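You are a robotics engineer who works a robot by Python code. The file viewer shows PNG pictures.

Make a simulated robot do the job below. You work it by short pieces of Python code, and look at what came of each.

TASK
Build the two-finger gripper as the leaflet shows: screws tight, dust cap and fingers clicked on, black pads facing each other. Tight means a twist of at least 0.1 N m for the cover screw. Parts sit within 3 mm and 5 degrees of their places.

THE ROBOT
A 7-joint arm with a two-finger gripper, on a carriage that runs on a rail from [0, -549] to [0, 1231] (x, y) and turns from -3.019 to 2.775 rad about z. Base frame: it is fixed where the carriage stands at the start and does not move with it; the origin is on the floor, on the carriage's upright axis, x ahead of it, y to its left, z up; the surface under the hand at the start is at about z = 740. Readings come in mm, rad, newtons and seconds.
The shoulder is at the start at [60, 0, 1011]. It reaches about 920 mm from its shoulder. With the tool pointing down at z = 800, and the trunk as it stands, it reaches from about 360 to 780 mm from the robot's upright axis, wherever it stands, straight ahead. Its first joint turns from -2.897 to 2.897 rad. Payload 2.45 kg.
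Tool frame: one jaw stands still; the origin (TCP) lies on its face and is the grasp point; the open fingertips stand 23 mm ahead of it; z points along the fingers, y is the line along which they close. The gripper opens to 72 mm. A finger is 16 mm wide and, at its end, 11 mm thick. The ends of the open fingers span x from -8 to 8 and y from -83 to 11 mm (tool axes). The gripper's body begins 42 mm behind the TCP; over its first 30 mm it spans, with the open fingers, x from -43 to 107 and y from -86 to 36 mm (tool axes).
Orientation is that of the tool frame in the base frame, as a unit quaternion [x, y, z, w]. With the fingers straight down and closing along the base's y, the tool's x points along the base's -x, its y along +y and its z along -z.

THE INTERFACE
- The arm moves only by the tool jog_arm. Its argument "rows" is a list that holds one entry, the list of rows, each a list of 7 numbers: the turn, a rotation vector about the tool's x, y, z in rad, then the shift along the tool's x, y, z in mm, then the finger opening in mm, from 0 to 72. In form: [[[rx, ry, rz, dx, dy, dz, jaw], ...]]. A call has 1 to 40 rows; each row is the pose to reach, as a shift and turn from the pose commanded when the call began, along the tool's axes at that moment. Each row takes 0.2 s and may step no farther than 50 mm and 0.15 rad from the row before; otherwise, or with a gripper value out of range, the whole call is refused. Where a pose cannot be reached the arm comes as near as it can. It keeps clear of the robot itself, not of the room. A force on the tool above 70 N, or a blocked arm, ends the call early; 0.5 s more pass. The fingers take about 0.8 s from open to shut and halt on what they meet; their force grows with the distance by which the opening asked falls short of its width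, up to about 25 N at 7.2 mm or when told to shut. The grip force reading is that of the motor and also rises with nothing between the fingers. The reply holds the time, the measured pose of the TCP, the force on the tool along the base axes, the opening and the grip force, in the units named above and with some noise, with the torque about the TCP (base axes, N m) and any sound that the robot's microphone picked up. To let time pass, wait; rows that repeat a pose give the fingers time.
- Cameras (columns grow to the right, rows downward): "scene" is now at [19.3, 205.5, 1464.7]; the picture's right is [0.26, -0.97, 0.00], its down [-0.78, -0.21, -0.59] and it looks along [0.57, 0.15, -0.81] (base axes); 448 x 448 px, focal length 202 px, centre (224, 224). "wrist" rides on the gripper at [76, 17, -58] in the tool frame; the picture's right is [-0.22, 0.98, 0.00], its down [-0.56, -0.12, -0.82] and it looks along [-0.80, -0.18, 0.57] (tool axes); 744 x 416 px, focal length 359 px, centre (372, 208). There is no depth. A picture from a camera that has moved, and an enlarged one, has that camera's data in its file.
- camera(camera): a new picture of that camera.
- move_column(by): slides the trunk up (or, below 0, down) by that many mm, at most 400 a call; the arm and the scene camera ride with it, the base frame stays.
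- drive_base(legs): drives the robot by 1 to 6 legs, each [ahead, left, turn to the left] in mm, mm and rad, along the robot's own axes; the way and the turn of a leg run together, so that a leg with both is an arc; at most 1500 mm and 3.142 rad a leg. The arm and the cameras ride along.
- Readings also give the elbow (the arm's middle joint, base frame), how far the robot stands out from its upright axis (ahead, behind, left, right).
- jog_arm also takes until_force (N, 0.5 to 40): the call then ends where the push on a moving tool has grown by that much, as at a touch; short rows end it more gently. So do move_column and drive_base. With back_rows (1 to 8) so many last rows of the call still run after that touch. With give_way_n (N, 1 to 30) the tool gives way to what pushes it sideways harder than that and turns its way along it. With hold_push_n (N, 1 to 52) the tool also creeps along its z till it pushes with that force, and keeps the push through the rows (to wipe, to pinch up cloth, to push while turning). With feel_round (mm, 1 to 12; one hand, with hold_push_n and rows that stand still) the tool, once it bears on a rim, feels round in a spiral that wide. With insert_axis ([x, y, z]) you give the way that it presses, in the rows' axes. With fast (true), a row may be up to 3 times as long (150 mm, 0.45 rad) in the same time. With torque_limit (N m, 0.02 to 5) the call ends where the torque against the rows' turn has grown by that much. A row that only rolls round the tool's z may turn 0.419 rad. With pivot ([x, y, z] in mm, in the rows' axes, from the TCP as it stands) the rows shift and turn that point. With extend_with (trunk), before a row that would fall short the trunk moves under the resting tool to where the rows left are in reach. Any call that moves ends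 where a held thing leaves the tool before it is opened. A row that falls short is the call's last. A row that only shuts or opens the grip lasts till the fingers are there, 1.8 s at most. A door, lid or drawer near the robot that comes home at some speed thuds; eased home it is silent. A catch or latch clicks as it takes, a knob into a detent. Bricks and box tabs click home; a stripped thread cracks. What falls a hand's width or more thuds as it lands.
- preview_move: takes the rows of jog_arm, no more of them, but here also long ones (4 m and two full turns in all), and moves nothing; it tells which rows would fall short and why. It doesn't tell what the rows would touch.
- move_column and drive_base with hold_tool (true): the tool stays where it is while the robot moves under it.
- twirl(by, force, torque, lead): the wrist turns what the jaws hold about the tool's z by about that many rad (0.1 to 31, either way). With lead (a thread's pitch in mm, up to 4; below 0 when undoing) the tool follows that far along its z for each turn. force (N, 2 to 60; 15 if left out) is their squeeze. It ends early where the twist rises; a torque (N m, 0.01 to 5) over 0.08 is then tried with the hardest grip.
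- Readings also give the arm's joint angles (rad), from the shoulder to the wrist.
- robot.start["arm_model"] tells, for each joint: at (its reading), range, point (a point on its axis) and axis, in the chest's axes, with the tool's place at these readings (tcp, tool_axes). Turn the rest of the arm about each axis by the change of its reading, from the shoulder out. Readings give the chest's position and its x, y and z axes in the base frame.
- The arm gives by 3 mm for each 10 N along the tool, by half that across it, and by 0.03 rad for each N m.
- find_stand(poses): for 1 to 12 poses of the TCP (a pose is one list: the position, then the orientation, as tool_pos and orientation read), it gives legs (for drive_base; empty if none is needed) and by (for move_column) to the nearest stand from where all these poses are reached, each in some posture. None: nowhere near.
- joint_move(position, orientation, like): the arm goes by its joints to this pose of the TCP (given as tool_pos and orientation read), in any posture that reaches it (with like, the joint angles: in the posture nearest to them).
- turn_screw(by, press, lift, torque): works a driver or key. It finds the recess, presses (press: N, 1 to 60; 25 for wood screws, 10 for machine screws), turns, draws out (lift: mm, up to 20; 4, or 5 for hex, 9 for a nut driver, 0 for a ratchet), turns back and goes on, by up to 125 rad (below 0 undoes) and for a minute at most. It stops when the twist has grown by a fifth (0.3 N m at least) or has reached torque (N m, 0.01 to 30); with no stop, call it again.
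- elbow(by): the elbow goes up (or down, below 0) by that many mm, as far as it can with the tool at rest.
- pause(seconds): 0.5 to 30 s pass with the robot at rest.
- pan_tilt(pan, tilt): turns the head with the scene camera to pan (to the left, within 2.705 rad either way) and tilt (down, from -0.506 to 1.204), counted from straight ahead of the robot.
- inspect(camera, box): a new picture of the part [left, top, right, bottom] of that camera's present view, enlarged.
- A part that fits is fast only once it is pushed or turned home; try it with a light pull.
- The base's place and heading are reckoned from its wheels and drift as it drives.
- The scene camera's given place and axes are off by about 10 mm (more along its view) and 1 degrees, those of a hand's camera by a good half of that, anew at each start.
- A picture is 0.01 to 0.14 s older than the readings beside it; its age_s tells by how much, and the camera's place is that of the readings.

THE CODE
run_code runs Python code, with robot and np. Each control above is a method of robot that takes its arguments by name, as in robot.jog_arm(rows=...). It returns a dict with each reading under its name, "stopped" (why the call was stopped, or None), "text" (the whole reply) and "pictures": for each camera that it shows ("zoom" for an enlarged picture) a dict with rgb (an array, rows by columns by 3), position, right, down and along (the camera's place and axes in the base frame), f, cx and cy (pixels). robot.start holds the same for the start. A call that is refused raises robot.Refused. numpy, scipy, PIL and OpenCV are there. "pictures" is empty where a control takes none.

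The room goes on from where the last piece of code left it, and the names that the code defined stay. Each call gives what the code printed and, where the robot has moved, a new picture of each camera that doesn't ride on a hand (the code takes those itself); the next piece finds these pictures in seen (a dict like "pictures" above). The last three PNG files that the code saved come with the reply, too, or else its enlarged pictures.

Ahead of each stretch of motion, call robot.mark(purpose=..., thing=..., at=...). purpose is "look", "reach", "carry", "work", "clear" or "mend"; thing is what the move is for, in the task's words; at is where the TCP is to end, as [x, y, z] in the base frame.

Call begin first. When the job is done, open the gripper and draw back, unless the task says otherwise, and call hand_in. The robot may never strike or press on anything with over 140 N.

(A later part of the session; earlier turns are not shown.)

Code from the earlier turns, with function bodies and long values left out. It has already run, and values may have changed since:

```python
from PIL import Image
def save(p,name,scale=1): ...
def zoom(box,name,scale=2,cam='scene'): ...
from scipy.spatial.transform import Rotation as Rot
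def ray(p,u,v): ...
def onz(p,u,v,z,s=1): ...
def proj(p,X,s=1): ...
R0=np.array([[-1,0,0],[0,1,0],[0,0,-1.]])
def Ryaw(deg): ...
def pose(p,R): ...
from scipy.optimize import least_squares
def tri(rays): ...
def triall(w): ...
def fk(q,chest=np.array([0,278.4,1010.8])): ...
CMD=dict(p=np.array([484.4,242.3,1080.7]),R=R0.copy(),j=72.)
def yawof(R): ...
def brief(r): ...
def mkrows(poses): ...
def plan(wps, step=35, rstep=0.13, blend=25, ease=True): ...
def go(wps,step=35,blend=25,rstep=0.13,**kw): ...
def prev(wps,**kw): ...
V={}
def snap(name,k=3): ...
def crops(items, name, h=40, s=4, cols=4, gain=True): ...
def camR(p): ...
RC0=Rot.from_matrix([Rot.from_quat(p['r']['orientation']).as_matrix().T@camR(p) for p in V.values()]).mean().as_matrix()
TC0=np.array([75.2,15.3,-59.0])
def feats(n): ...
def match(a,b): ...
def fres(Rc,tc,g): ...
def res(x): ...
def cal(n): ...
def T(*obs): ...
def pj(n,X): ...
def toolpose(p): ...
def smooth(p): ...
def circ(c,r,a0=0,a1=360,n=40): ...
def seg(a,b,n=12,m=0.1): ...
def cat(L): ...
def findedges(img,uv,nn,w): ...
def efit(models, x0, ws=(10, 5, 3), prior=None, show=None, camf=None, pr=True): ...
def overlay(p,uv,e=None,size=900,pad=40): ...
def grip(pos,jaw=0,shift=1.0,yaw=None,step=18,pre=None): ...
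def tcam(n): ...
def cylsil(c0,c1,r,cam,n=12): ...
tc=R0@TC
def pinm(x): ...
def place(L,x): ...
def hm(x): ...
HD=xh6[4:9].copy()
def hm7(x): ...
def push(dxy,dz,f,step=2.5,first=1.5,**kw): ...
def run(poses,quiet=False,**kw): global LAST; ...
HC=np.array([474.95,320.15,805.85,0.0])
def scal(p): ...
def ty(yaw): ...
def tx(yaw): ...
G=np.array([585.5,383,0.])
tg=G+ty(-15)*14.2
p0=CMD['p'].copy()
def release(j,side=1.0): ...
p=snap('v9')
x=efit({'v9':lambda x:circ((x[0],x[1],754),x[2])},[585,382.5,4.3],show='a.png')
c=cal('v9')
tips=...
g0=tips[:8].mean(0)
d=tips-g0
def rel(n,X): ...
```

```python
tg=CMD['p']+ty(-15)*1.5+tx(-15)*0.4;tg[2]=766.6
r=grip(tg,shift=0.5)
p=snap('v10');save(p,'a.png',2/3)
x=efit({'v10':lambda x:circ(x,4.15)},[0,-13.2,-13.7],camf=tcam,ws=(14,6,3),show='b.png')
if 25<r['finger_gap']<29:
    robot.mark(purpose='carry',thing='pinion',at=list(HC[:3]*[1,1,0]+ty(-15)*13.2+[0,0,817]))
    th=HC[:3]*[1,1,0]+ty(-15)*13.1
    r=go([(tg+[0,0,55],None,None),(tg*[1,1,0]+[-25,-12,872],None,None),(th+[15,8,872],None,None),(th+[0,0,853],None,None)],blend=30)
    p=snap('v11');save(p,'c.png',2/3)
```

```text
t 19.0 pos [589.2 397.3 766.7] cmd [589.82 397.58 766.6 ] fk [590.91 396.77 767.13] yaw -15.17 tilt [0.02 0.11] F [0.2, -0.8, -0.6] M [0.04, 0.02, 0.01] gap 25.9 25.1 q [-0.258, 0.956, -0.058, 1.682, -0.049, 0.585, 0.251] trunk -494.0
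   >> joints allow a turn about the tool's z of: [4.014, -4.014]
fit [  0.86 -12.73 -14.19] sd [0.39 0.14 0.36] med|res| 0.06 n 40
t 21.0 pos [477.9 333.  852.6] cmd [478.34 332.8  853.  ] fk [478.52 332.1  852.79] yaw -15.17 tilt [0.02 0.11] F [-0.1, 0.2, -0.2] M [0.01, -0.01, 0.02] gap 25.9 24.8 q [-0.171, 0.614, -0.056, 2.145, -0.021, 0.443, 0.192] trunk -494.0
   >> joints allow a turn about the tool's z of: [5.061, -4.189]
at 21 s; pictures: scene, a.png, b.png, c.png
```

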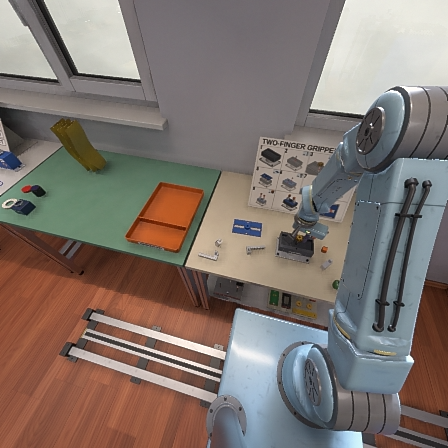

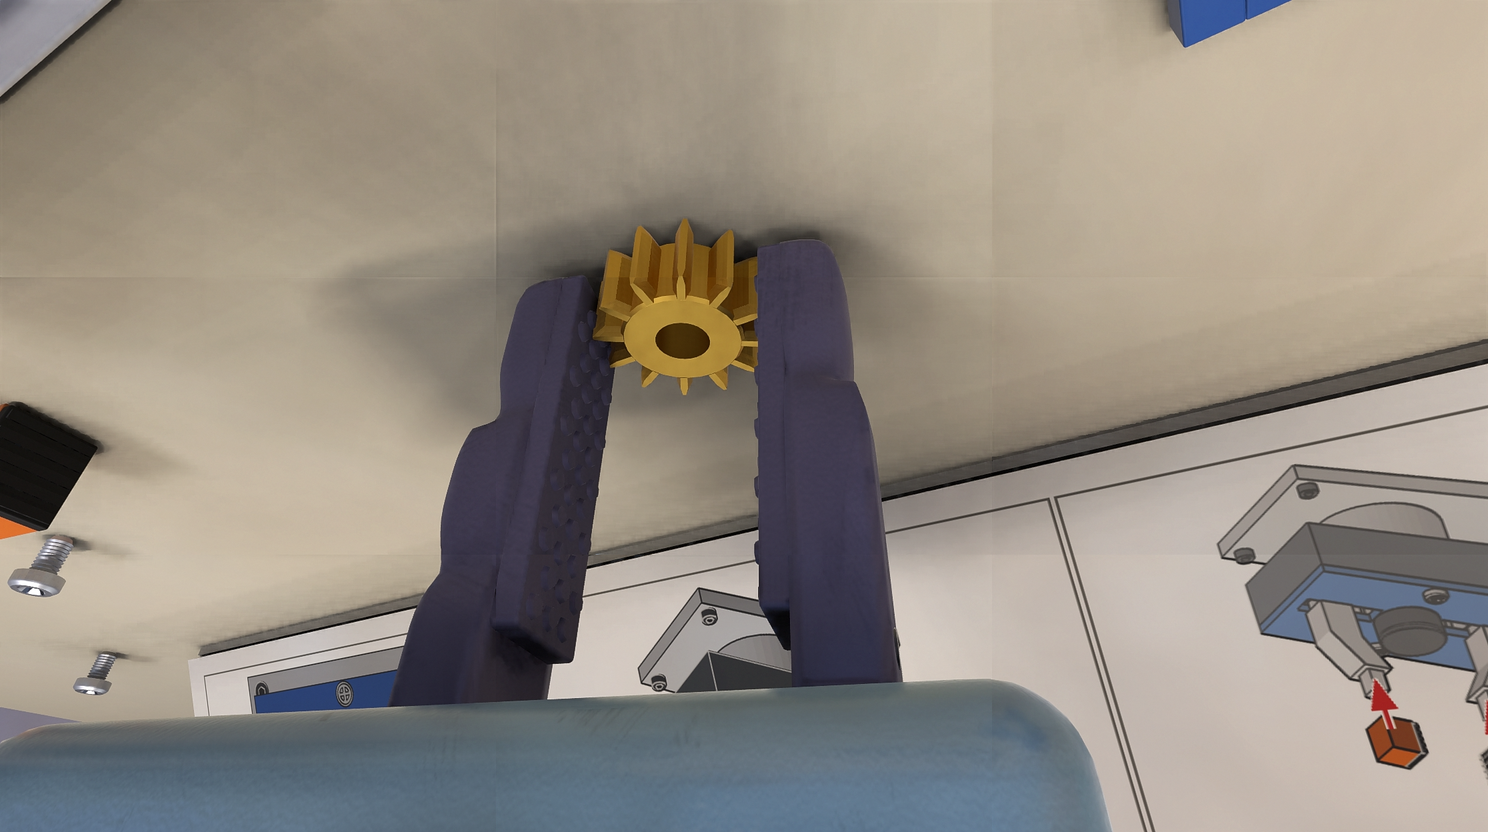

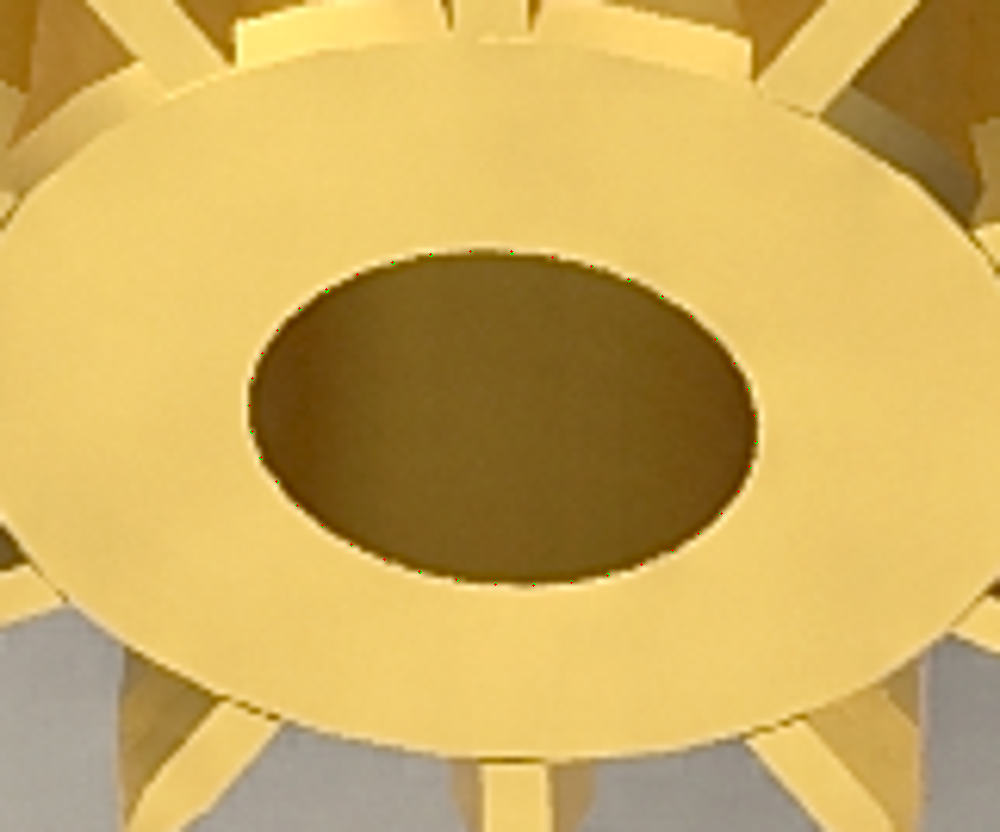

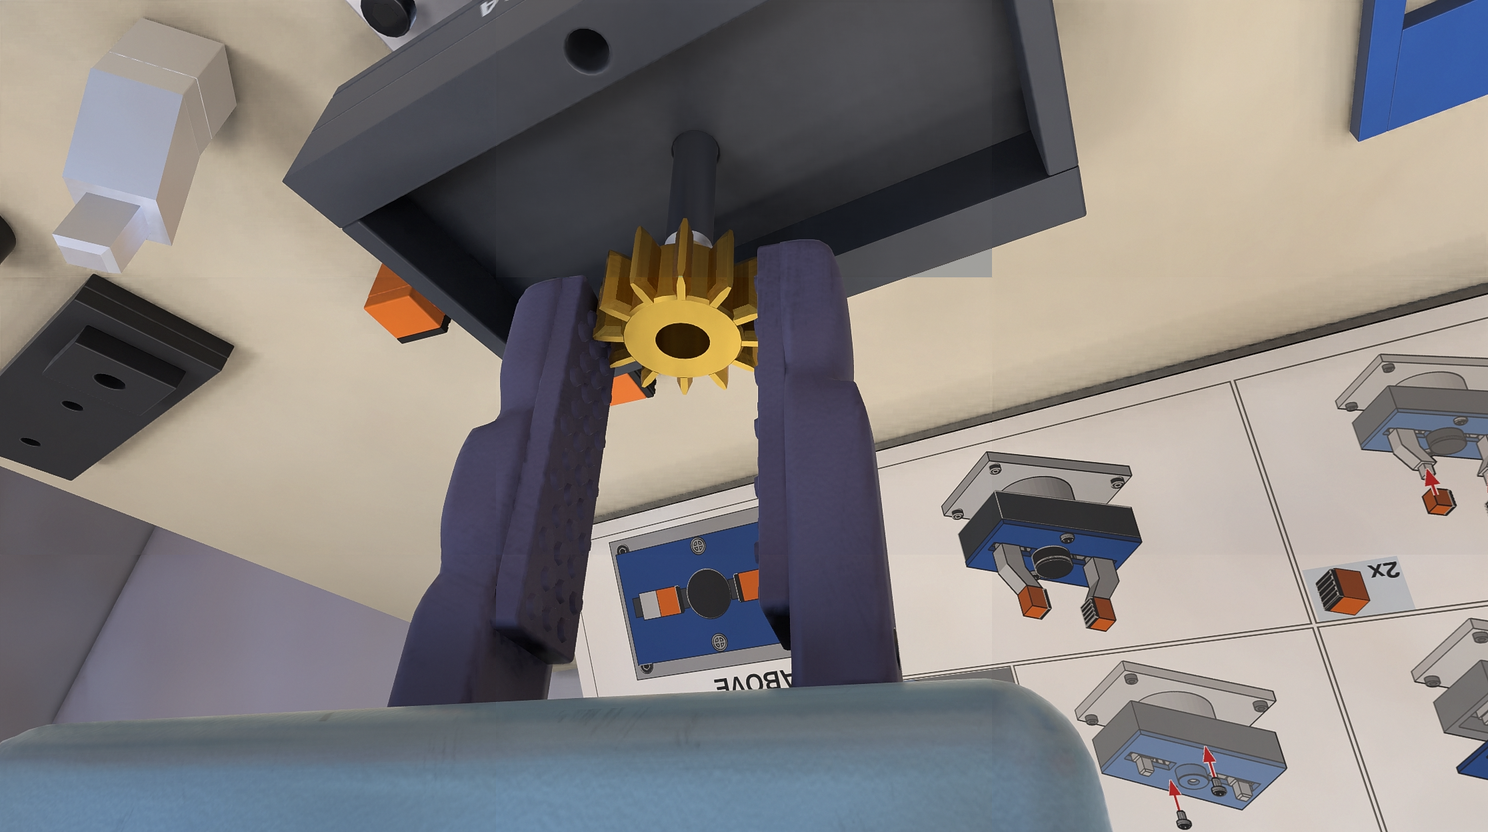

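```python
def hmf(x):
    W,pw,pl,d,r=HD
    return place([seg((-W,-62,0),(10,-62,0),14),seg((W,20,0),(W,62,0),12),seg((W,62,0),(-5,62,0),16),
      seg((-pw,-pl,0),(-pw,10,0),24),seg((pw,18,0),(pw,pl,0),10),seg((pw,pl,0),(-5,pl,0),10),seg((10,-pl,0),(-pw,-pl,0),10),seg((-W,-62,0),(-W,0,0),16)],x)
x=efit({'v11':hmf},HC,show='a.png',ws=(12,5,3));print(rel('v11',x))
xg=efit({'v11':lambda x:circ(x,4.15)},[0.8,-12.7,-14.2],camf=tcam)
h=rel('v11',x)
def pm(q):
    b=np.array([h[0],q[0],h[2]-14]);t=np.array([q[1],q[2],h[2]+14])
    return cat(cylsil(b,b+(t-b)*0.85,4,tc)+[circ(t-[0,0,1],4,100,135,6),circ(t-[0,0,1],4,180,225,6)])
efit({'v11':pm},[h[1],h[0],h[1]],camf=tcam,show='b.png')
```

```text
fit [475.33 320.54 805.97  -0.03] sd [0.04 0.02 0.04 0.04] med|res| 0.30 n 112
[ -0.22 -12.52 -46.87]
fit [  1.07 -12.79 -14.38] sd [0.39 0.14 0.36] med|res| 0.07 n 40
fit [-12.54  -0.15 -12.53] sd [0.06 0.06 0.05] med|res| 0.13 n 36
at 21 s; pictures: a.png, b.png
```

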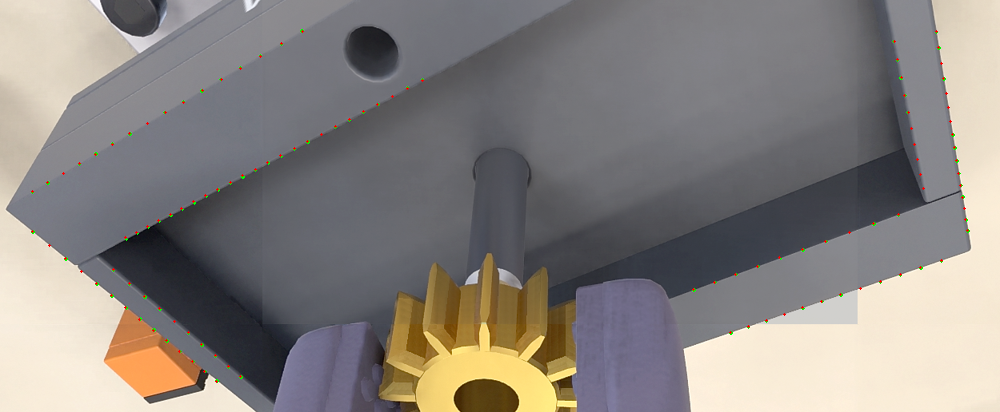

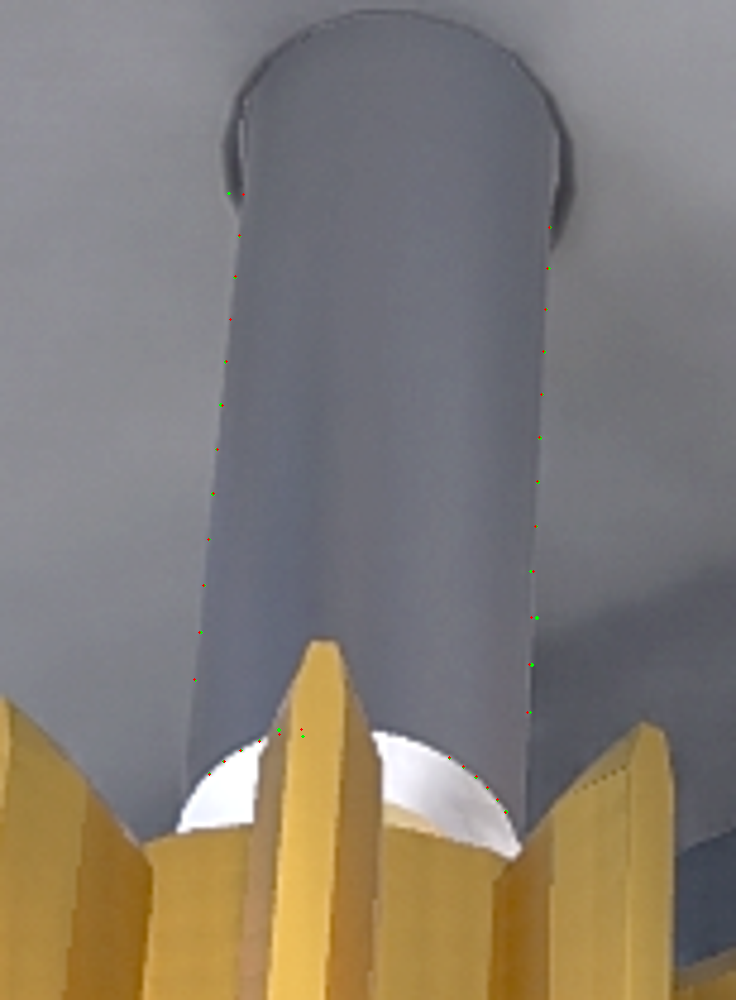

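```python
d=tx(-15)*-0.95+ty(-15)*0.2
r=push(d,37.5,5,step=3.5,first=3)
p=snap('v12');save(p,'a.png',2/3)
x=efit({'v12':hmf},HC,ws=(12,5,3));print(rel('v12',x))
xg=efit({'v12':lambda x:circ(x,8.9,100,230)},[0.8,-12.7,-14.2],camf=tcam,prior=[.3,1,3])
```

```text
t 23.9 pos [478.1 334.4 817.7] cmd [477.47 333.24 815.5 ] fk [477.28 332.76 817.97] yaw -15.17 tilt [0.02 0.11] F [0.1, 0.3, 0.1] M [-0.01, 0.02, 0.01] gap 25.9 24.3 q [-0.164, 0.695, -0.044, 2.149, 0.01, 0.347, 0.213] trunk -494.0
   >> joints allow a turn about the tool's z of: [5.061, -4.189]
   >> stopped in row 11: the force on the tool changed by as much as was asked; the commanded pose now lies on the row's line, as far along as the tool got
resync [477.47 333.24 817.88]
fit [475.06 320.36 805.5    0.  ] sd [0.03 0.02 0.03 0.03] med|res| 0.17 n 107
[  0.92 -13.34 -12.8 ]
fit [  2.49 -13.84 -16.94] sd [0.97 0.36 1.05] med|res| 0.59 n 42
at 24 s; pictures: scene, a.png
```

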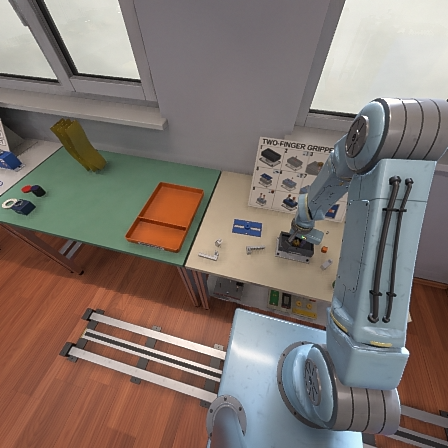

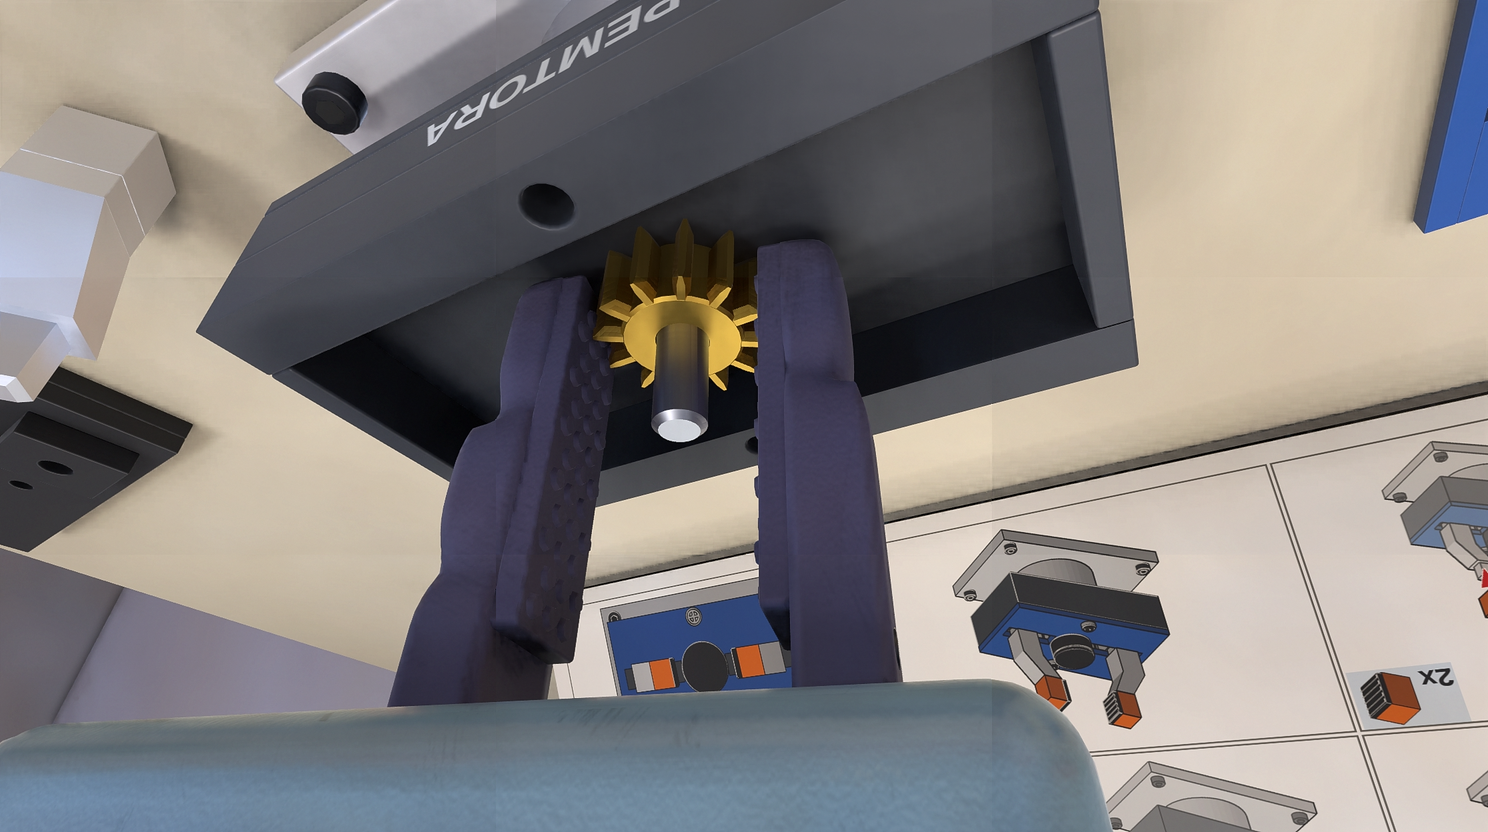

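```python
p0=CMD['p'].copy();RA=np.array([421,488.5,0.]);tg=RA+ty(17.5)*5.5
robot.mark(purpose='clear',thing='pinion',at=list(p0+[0,0,40]))
r=run([(p0,CMD['R'],33)],quiet=True)
robot.mark(purpose='reach',thing='first rack',at=list(tg+[0,0,785]))
r=go([(p0+ty(-15)*1.5+[0,0,6],None,None),(p0+ty(-15)*2+[0,0,42],None,None),(tg+[8,-25,858],14,20),(tg+[0,0,812],17.5,None)],blend=22)
p=snap('v13');save(p,'a.png',2/3)
```

```text
t 26.8 pos [418.5 494.8 814.1] cmd [419.35 493.75 812.  ] fk [420.05 493.49 813.66] yaw 17.61 tilt [ 0.15 -0.21] F [0.5, -0.2, 0.5] M [0.0, -0.01, -0.02] gap 19.5 0.1 q [-0.527, 0.703, 0.017, 2.155, -0.136, 0.326, 0.202] trunk -494.0
   >> joints allow a turn about the tool's z of: [5.236, -4.014]
at 27 s; pictures: scene, a.png
```

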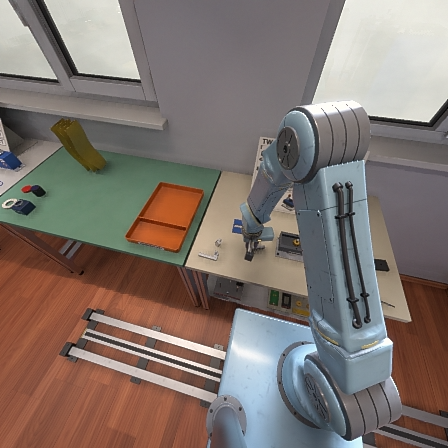

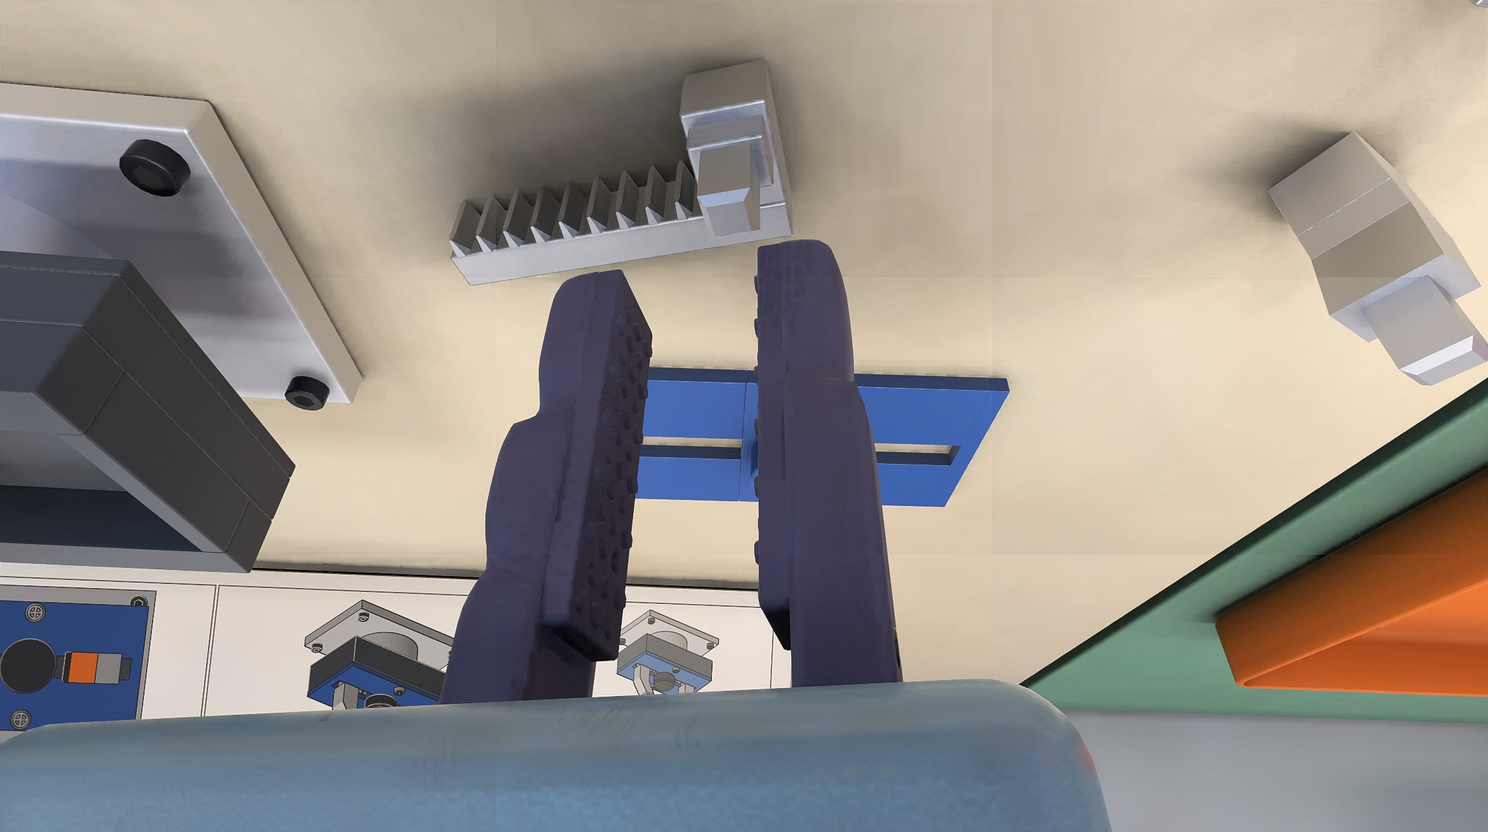

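```python
def view(n,box,name,s=3,gam=1.0):
    t=np.asarray(V[n]['rgb'])[box[1]:box[3],box[0]:box[2]].astype(float);t=255*(t/255)**gam
    Image.fromarray(t.astype(np.uint8)).resize((int((box[2]-box[0])*s),int((box[3]-box[1])*s)),Image.BICUBIC).save(name)
view('v13',[960,70,1240,390],'a.png',3)
view('v13',[650,220,1060,450],'b.png',3)
print(toolpose(V['v13'])[0])
```

```text
[419.19 493.98 813.78]
at 27 s; pictures: a.png, b.png
```

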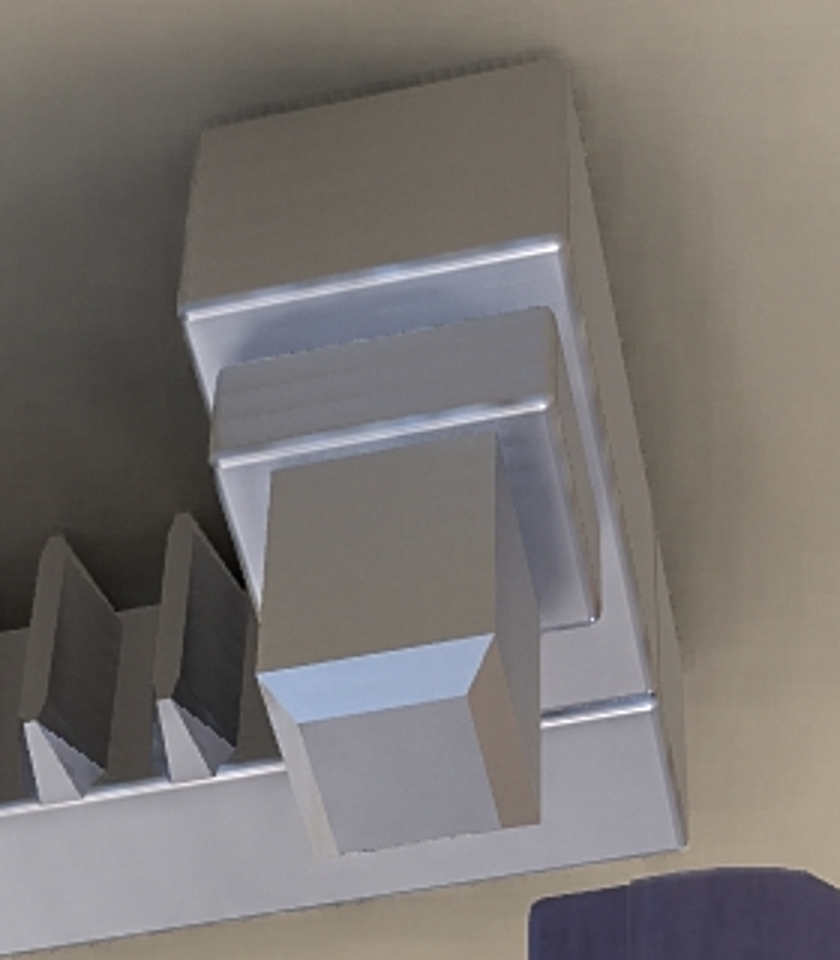

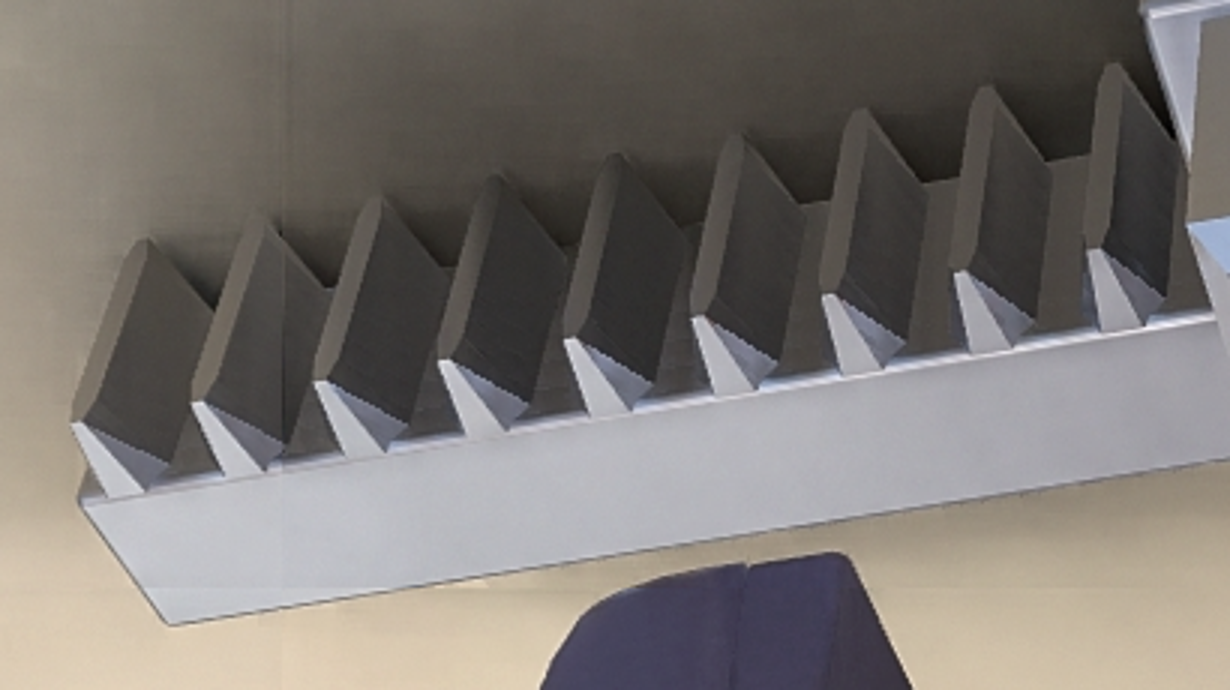

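```python
A_=lambda u,v:(960+u/3,70+v/3);B_=lambda u,v:(650+u/3,220+v/3)
nm='bf bw h xb xr sx sy hs px py hc ch ht L xt t0'.split();d0=[7,7.5,13,24,15,5.5,6.5,19,4.3,4.3,30,1.3,32,67,11,14]
def rpts(d):
    bf,bw,h,xb,xr,sx,sy,hs,px,py,hc,ch,ht,L,xt,t0=d;a=px-ch;b=py-ch
    return np.array([(-bf,-bw,0),(-bf,bw,0),(-bf,-bw,h),(-bf,bw,h),(xb,bw,h),(xr,bw,h),(-sx,-sy,h),(-sx,sy,h),(-sx,-sy,hs),(-sx,sy,hs),(sx,sy,hs),(-px,-py,hs),(-px,py,hs),(-px,-py,hc),(-px,py,hc),(px,py,hc),(-a,-b,ht),(-a,b,ht),(a,b,ht),(a,-b,ht),(xb,-L,h),(xr,-L,h)]+[(xt,-t0-6.2832*k,h) for k in range(9)])
uv=np.array([A_(*q) for q in [(202,128),(566,56),(180,318),(562,240),(688,848),(657,700),(220,369),(553,305),(212,463),(552,402),(600,624),(272,472),(497,431),(258,675),(494,633),(540,824),(301,723),(467,694),(501,829),(338,855)]]+[B_(*q) for q in [(168,626),(79,502),(1096,249),(961,271),(829,294),(700,317),(571,339),(446,361),(321,381),(199,402),(77,423)]])
c=cal('v13')
def xf(X,x): return X@Rot.from_euler('z',x[3],degrees=True).as_matrix().T+np.array(x[:3])
s=least_squares(lambda x:(proj(c,xf(rpts(x[4:]),x))-uv).ravel(),[421,488.5,741,17.5]+d0)
print(s.x[:4],dict(zip(nm,s.x[4:].round(2))),np.std(s.fun));RD=s.x[4:].copy();xA=s.x[:4].copy();print(rel('v13',xA),yawof(toolpose(V['v13'])[1]))
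```

```text
[420.63 488.46 740.    17.47] {'bf': np.float64(7.72), 'bw': np.float64(7.84), 'h': np.float64(13.82), 'xb': np.float64(23.23), 'xr': np.float64(14.66), 'sx': np.float64(5.23), 'sy': np.float64(6.85), 'hs': np.float64(20.38), 'px': np.float64(4.5), 'py': np.float64(4.49), 'hc': np.float64(32.93), 'ch': np.float64(1.3), 'ht': np.float64(34.44), 'L': np.float64(66.55), 'xt': np.float64(10.14), 't0': np.float64(13.67)} 0.39757760675676035
[ -0.47  -5.43 -73.8 ] 17.619734506218663
at 27 s; pictures: none, as the robot has not moved
```

```python
tg=CMD['p']+tx(17.5)*-0.4;tg[2]=784.2
r=grip(tg,shift=0.7,yaw=17.4)
if 7.5<r['finger_gap']<10.5:
    th=HC[:3]*[1,1,0]+[0.2,42+4.2,0]
    robot.mark(purpose='carry',thing='first rack',at=list(th+[0,0,836.5]))
    r=go([(tg*[1,1,0]+[0,0,850],None,None),(tg*[1,1,0]+[15,-35,878],10,None),(th+[-5,15,878],0,None),(th+[0,0,858],0,None)],blend=25)
p=snap('v14');save(p,'a.png',2/3)
```

```text
t 28.4 pos [419.5 492.9 786.1] cmd [419.17 492.96 784.2 ] fk [419.38 493.39 784.91] yaw 17.61 tilt [ 0.02 -0.11] F [0.1, -1.2, -0.2] M [0.02, -0.01, -0.01] gap 8.3 24.5 q [-0.529, 0.773, 0.014, 2.15, -0.117, 0.251, 0.222] trunk -494.0
   >> joints allow a turn about the tool's z of: [4.363, -4.189]
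t 30.6 pos [475.4 366.6 857.7] cmd [475.15 366.35 858.  ] fk [475.03 366.28 857.49] yaw -0.11 tilt [ 0.11 -0.11] F [-0.2, -0.8, -1.5] M [0.05, 0.02, -0.02] gap 8.3 24.6 q [-0.223, 0.606, -0.017, 2.135, -0.098, 0.464, 0.073] trunk -494.0
   >> joints allow a turn about the tool's z of: [5.236, -4.014]
at 31 s; pictures: scene, a.png
```

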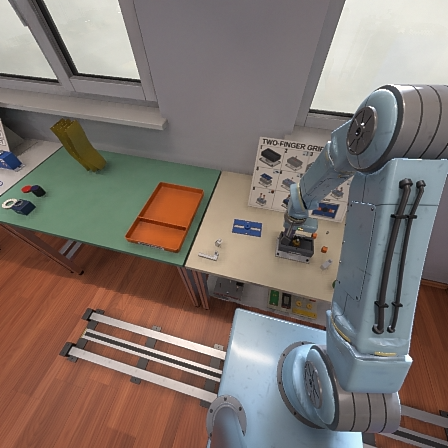

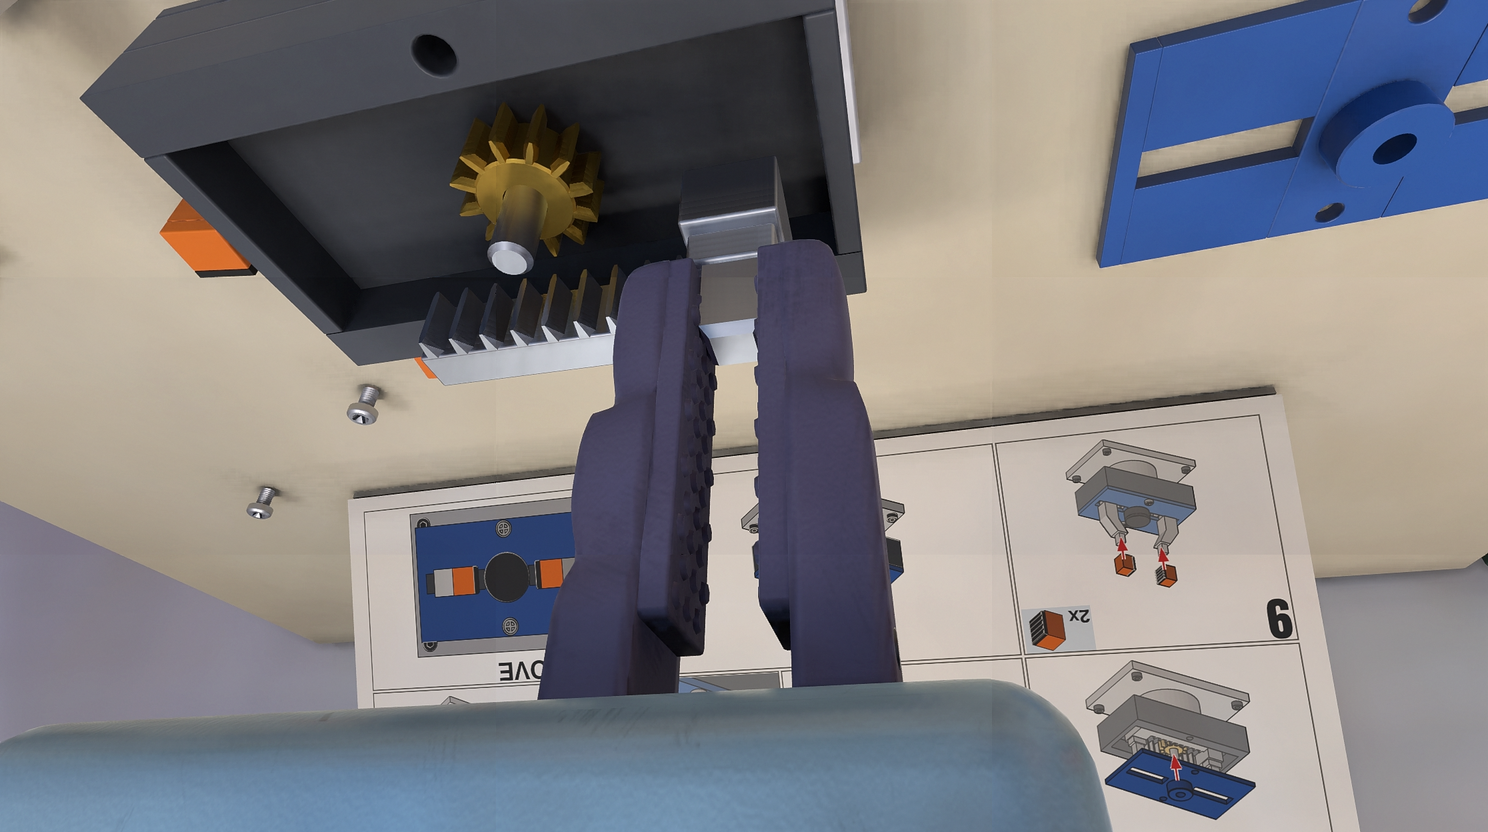

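```python
def place6(L,x):
    X,Tn=cat(L);R=(Rot.from_rotvec(np.radians([x[4],x[5],0]))*Rot.from_euler('z',x[3],degrees=True)).as_matrix();return X@R.T+np.array(x[:3]),Tn@R.T
def xf6(X,x): return np.array(X,float)@(Rot.from_rotvec(np.radians([x[4],x[5],0]))*Rot.from_euler('z',x[3],degrees=True)).as_matrix().T+np.array(x[:3])
def hm14(x):
    W,pw,pl,d,r=HD
    return place([seg((-W,-62,0),(W,-62,0),20),seg((W,-62,0),(W,-50,0),5),seg((W,62,0),(-20,62,0),16),
      seg((-pw,-pl,0),(-pw,pl,0),30),seg((pw,-pl,0),(pw,-38,0),6),seg((15,pl,0),(-pw,pl,0),10),seg((pw,-pl,0),(-pw,-pl,0),10),seg((-W,-62,0),(-W,10,0),16)],x)
x=efit({'v14':hm14},HC,ws=(12,5,3));h=rel('v14',x);print(h,x[3]-yawof(toolpose(V['v14'])[1]))
def rmA(x):
    bf,bw,hh,xb,xr,sx,sy,hs,px,py,hc,ch,ht,L,xt,t0=RD
    return place6([seg((-bf,-bw,0),(-bf,bw,0)),seg((-bf,-bw,0),(-bf,-bw,hh),8),seg((xb,-L,hh),(xb,-34,hh),20),seg((xb,-L,hh),(xr,-L,hh),8),seg((-px,-py,hc),(-px,py,hc),8),seg((px-ch,-3,ht),(px-ch,2,ht),6),seg((-px+ch,-3,ht),(-px+ch,3,ht),6),seg((-px,-py,hs+3),(-px,-py,hc),8)],x)
xr_=efit({'v14':rmA},[0,-4.2,-45,0,0,0],camf=tcam,ws=(12,5,3),show='a.png',prior=[5,5,5,2,2,2])
print(xf6([(RD[3],RD[1],0),(RD[3],-RD[13],0),(RD[14],-41.94,0)],xr_)-h)
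view('v14',[650,130,950,430],'b.png',3,0.7)
```

```text
fit [474.2  320.36 805.79   0.12] sd [0.03 0.02 0.05 0.04] med|res| 0.22 n 112
[ -0.9  -45.8  -52.22] 0.16832554180657142
fit [  0.62  -4.42 -45.43  -0.71   0.08   0.21] sd [0.19 0.14 0.25 0.09 0.17 0.18] med|res| 0.19 n 80
[[ 24.84  48.94   6.72]
 [ 23.92 -25.45   6.62]
 [ 11.14  -0.67   6.7 ]]
at 31 s; pictures: a.png, b.png
```

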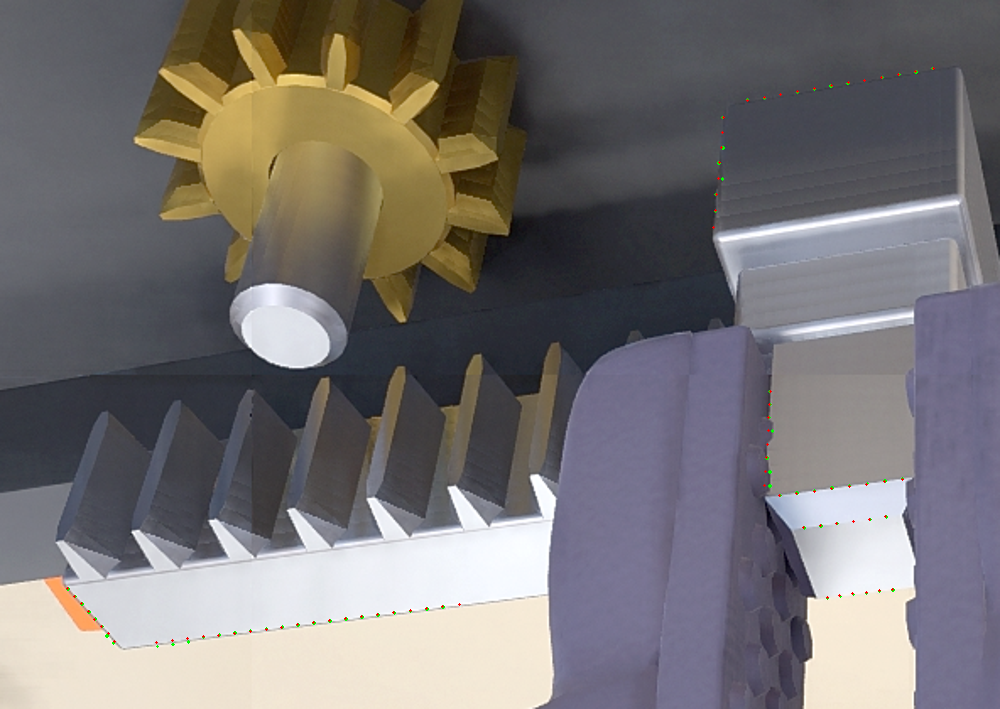

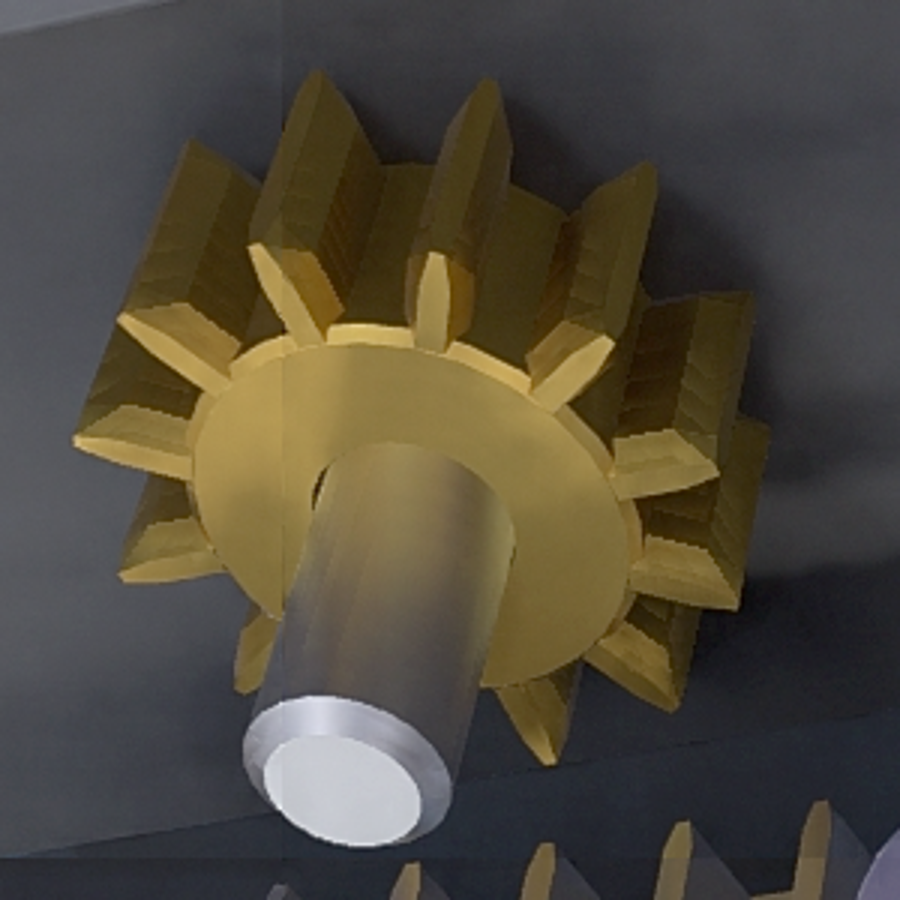

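```python
c=tcam('v14')
tips=np.array([onz(c,650+u/3,130+v/3,h[2]-2) for u,v in [(72,441),(738,608),(119,317),(676,710),(252,243),(553,765),(437,253),(614,341),(719,472),(119,577)]])
d=tips-tips[:6].mean(0);print(tips[:6].mean(0)-h,np.linalg.norm(d,axis=1),(np.degrees(np.arctan2(d[:,1],d[:,0]))+15)%30-15)
Xr=rpts(RD);idx=[0,1,2,3,20,21,24,26,28,30,13,16]
crops([('v14',*proj(c,xf6(Xr[i],xr_)),str(i)) for i in idx],'a.png',h=20,s=8)
```

```text
[ 0.58 -0.34 -2.  ] [13.87 13.83 13.81 13.8  13.87 13.81 13.78 13.83 13.81 13.81] [ 0.07 -0.47  0.35  0.51  0.36  0.68  0.21 -0.72 -0.41 -0.48]
at 31 s; pictures: a.png
```

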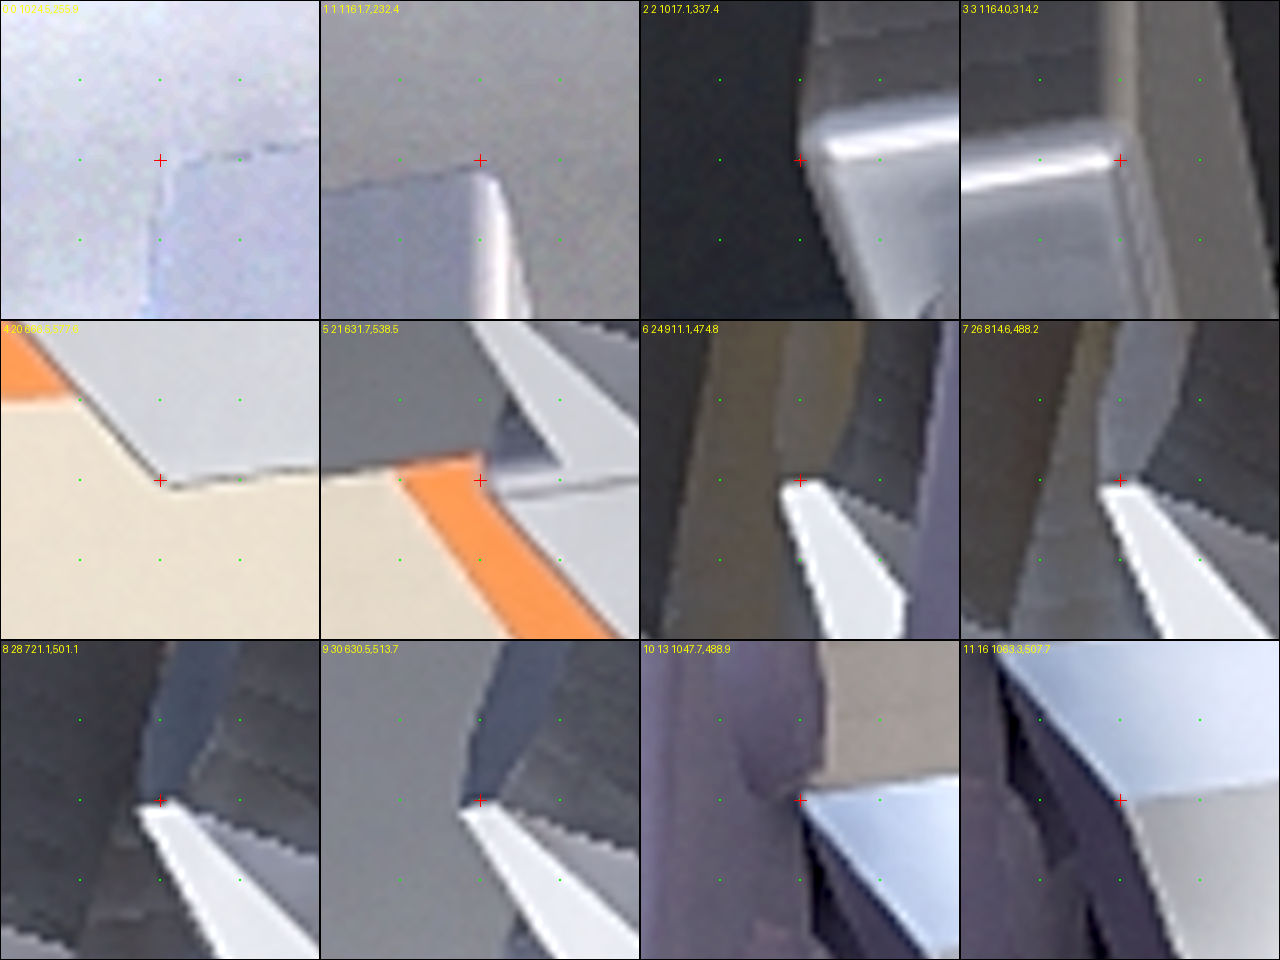

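```python
def push(dxy,dz,f,step=2.5,first=1.5,dyaw=0,**kw):
    R=Rot.from_euler('z',dyaw,degrees=True).as_matrix()@CMD['R']
    p=CMD['p']+np.array([dxy[0],dxy[1],-first]);ps=[(p,R,CMD['j'])]
    n=int(np.ceil((dz-first)/step))
    for i in range(1,n+1): ps.append((p-np.array([0,0,(dz-first)*i/n]),R,CMD['j']))
    return run(ps,until_force=f,**kw)
r=push((-1.5,0.45),23.5,4,step=3,first=2,dyaw=0.8)
p=snap('v15');save(p,'a.png',2/3)
x=efit({'v15':hm14},HC,ws=(12,5,3));h=rel('v15',x);print(h,x[3]-yawof(toolpose(V['v15'])[1]))
xr_=efit({'v15':rmA},xr_,camf=tcam,ws=(8,5,3),prior=[5,5,5,2,2,2]);print(xr_[:3]-h)
```

```text
t 33.2 pos [473.7 367.8 837.6] cmd [473.65 366.8  834.5 ] fk [473.84 366.35 836.48] yaw 1.03 tilt [0.11 0.  ] F [1.1, 0.3, 0.3] M [0.03, 0.04, -0.01] gap 8.3 24.9 q [-0.22, 0.653, -0.012, 2.142, -0.087, 0.401, 0.079] trunk -494.0
   >> joints allow a turn about the tool's z of: [5.236, -4.014]
   >> stopped in row 9: the force on the tool changed by as much as was asked; the commanded pose now lies on the row's line, as far along as the tool got
resync [473.65 366.8  836.85]
fit [474.73 320.01 805.81   0.07] sd [0.04 0.02 0.04 0.05] med|res| 0.31 n 110
[ -0.04 -46.68 -31.17] -0.8933087188899095
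fit [  0.64  -4.42 -45.22  -0.54   0.26  -0.17] sd [0.15 0.1  0.21 0.08 0.16 0.16] med|res| 0.10 n 82
[  0.69  42.25 -14.05]
at 33 s; pictures: scene, a.png
```

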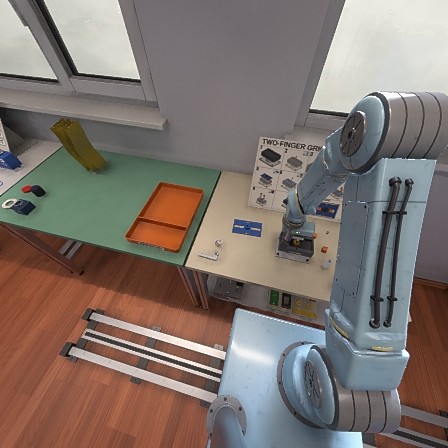

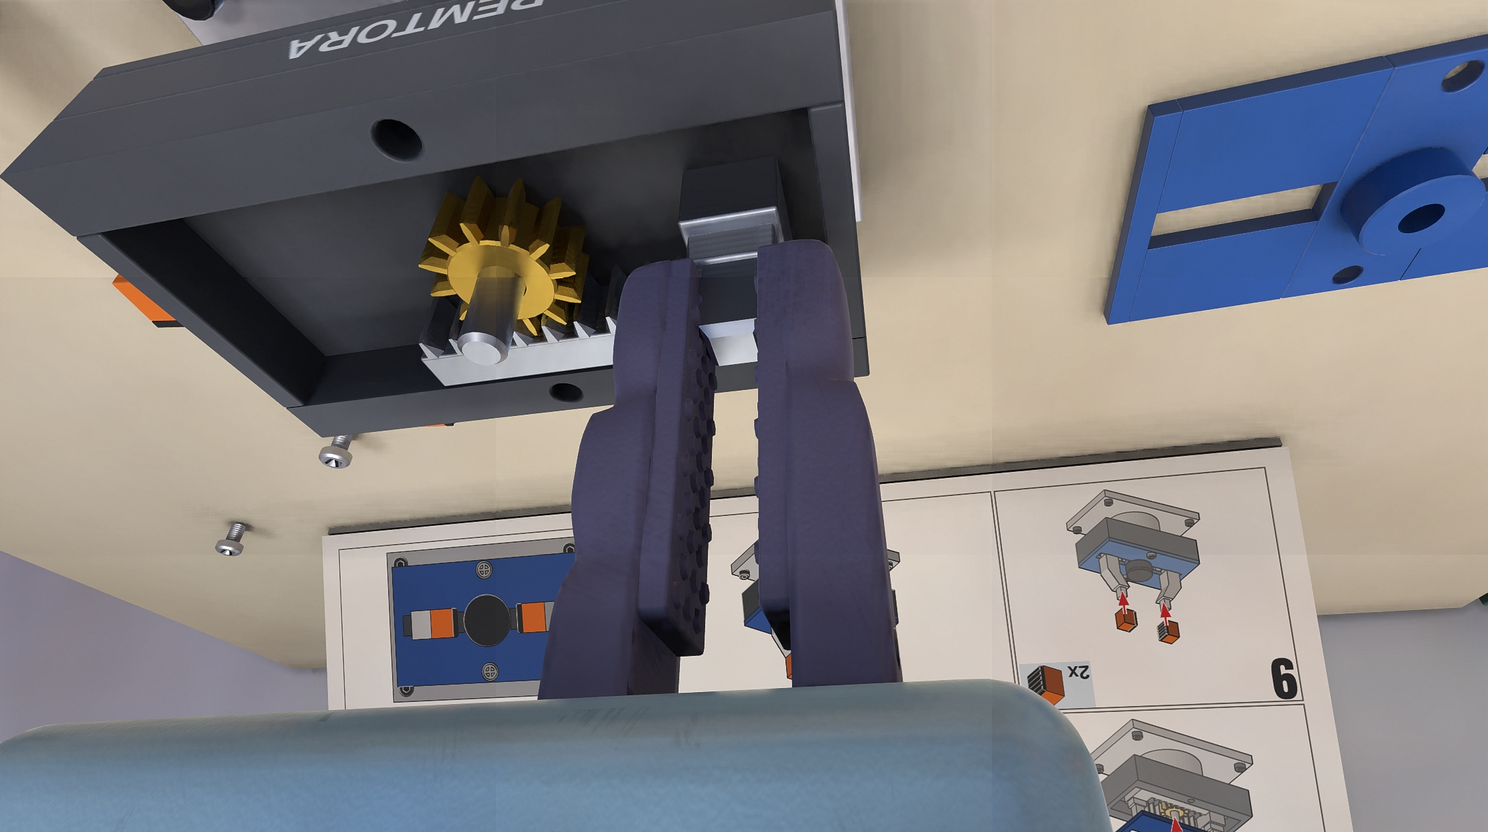

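```python
p0=CMD['p'].copy();RB=np.array([376.2,610,0.]);tg=RB+ty(-3)*5.5
robot.mark(purpose='clear',thing='first rack',at=list(p0+[0,0,28]))
r=run([(p0,CMD['R'],19)],quiet=True)
robot.mark(purpose='reach',thing='second rack',at=list(tg+[0,0,785]))
r=go([(p0+[0,1.5,5],None,None),(p0+[0,2,34],None,None),(tg+[2,-22,858],-3,None),(tg+[0,0,812],-3,None)],blend=20)
p=snap('v16');save(p,'a.png',2/3)
zoom([268,215,323,270],'b.png',2)
```

```text
t 36.4 pos [376.9 615.8 811.5] cmd [376.49 615.49 812.  ] fk [376.73 615.37 811.72] yaw -2.98 tilt [0. 0.] F [0.5, 1.1, 0.2] M [0.02, 0.0, -0.01] gap 19.2 0.0 q [-0.871, 0.757, -0.073, 2.005, 0.026, 0.443, 0.628] trunk -494.0
   >> joints allow a turn about the tool's z of: [4.363, -4.538]
at 36 s; pictures: scene, a.png, b.png
```

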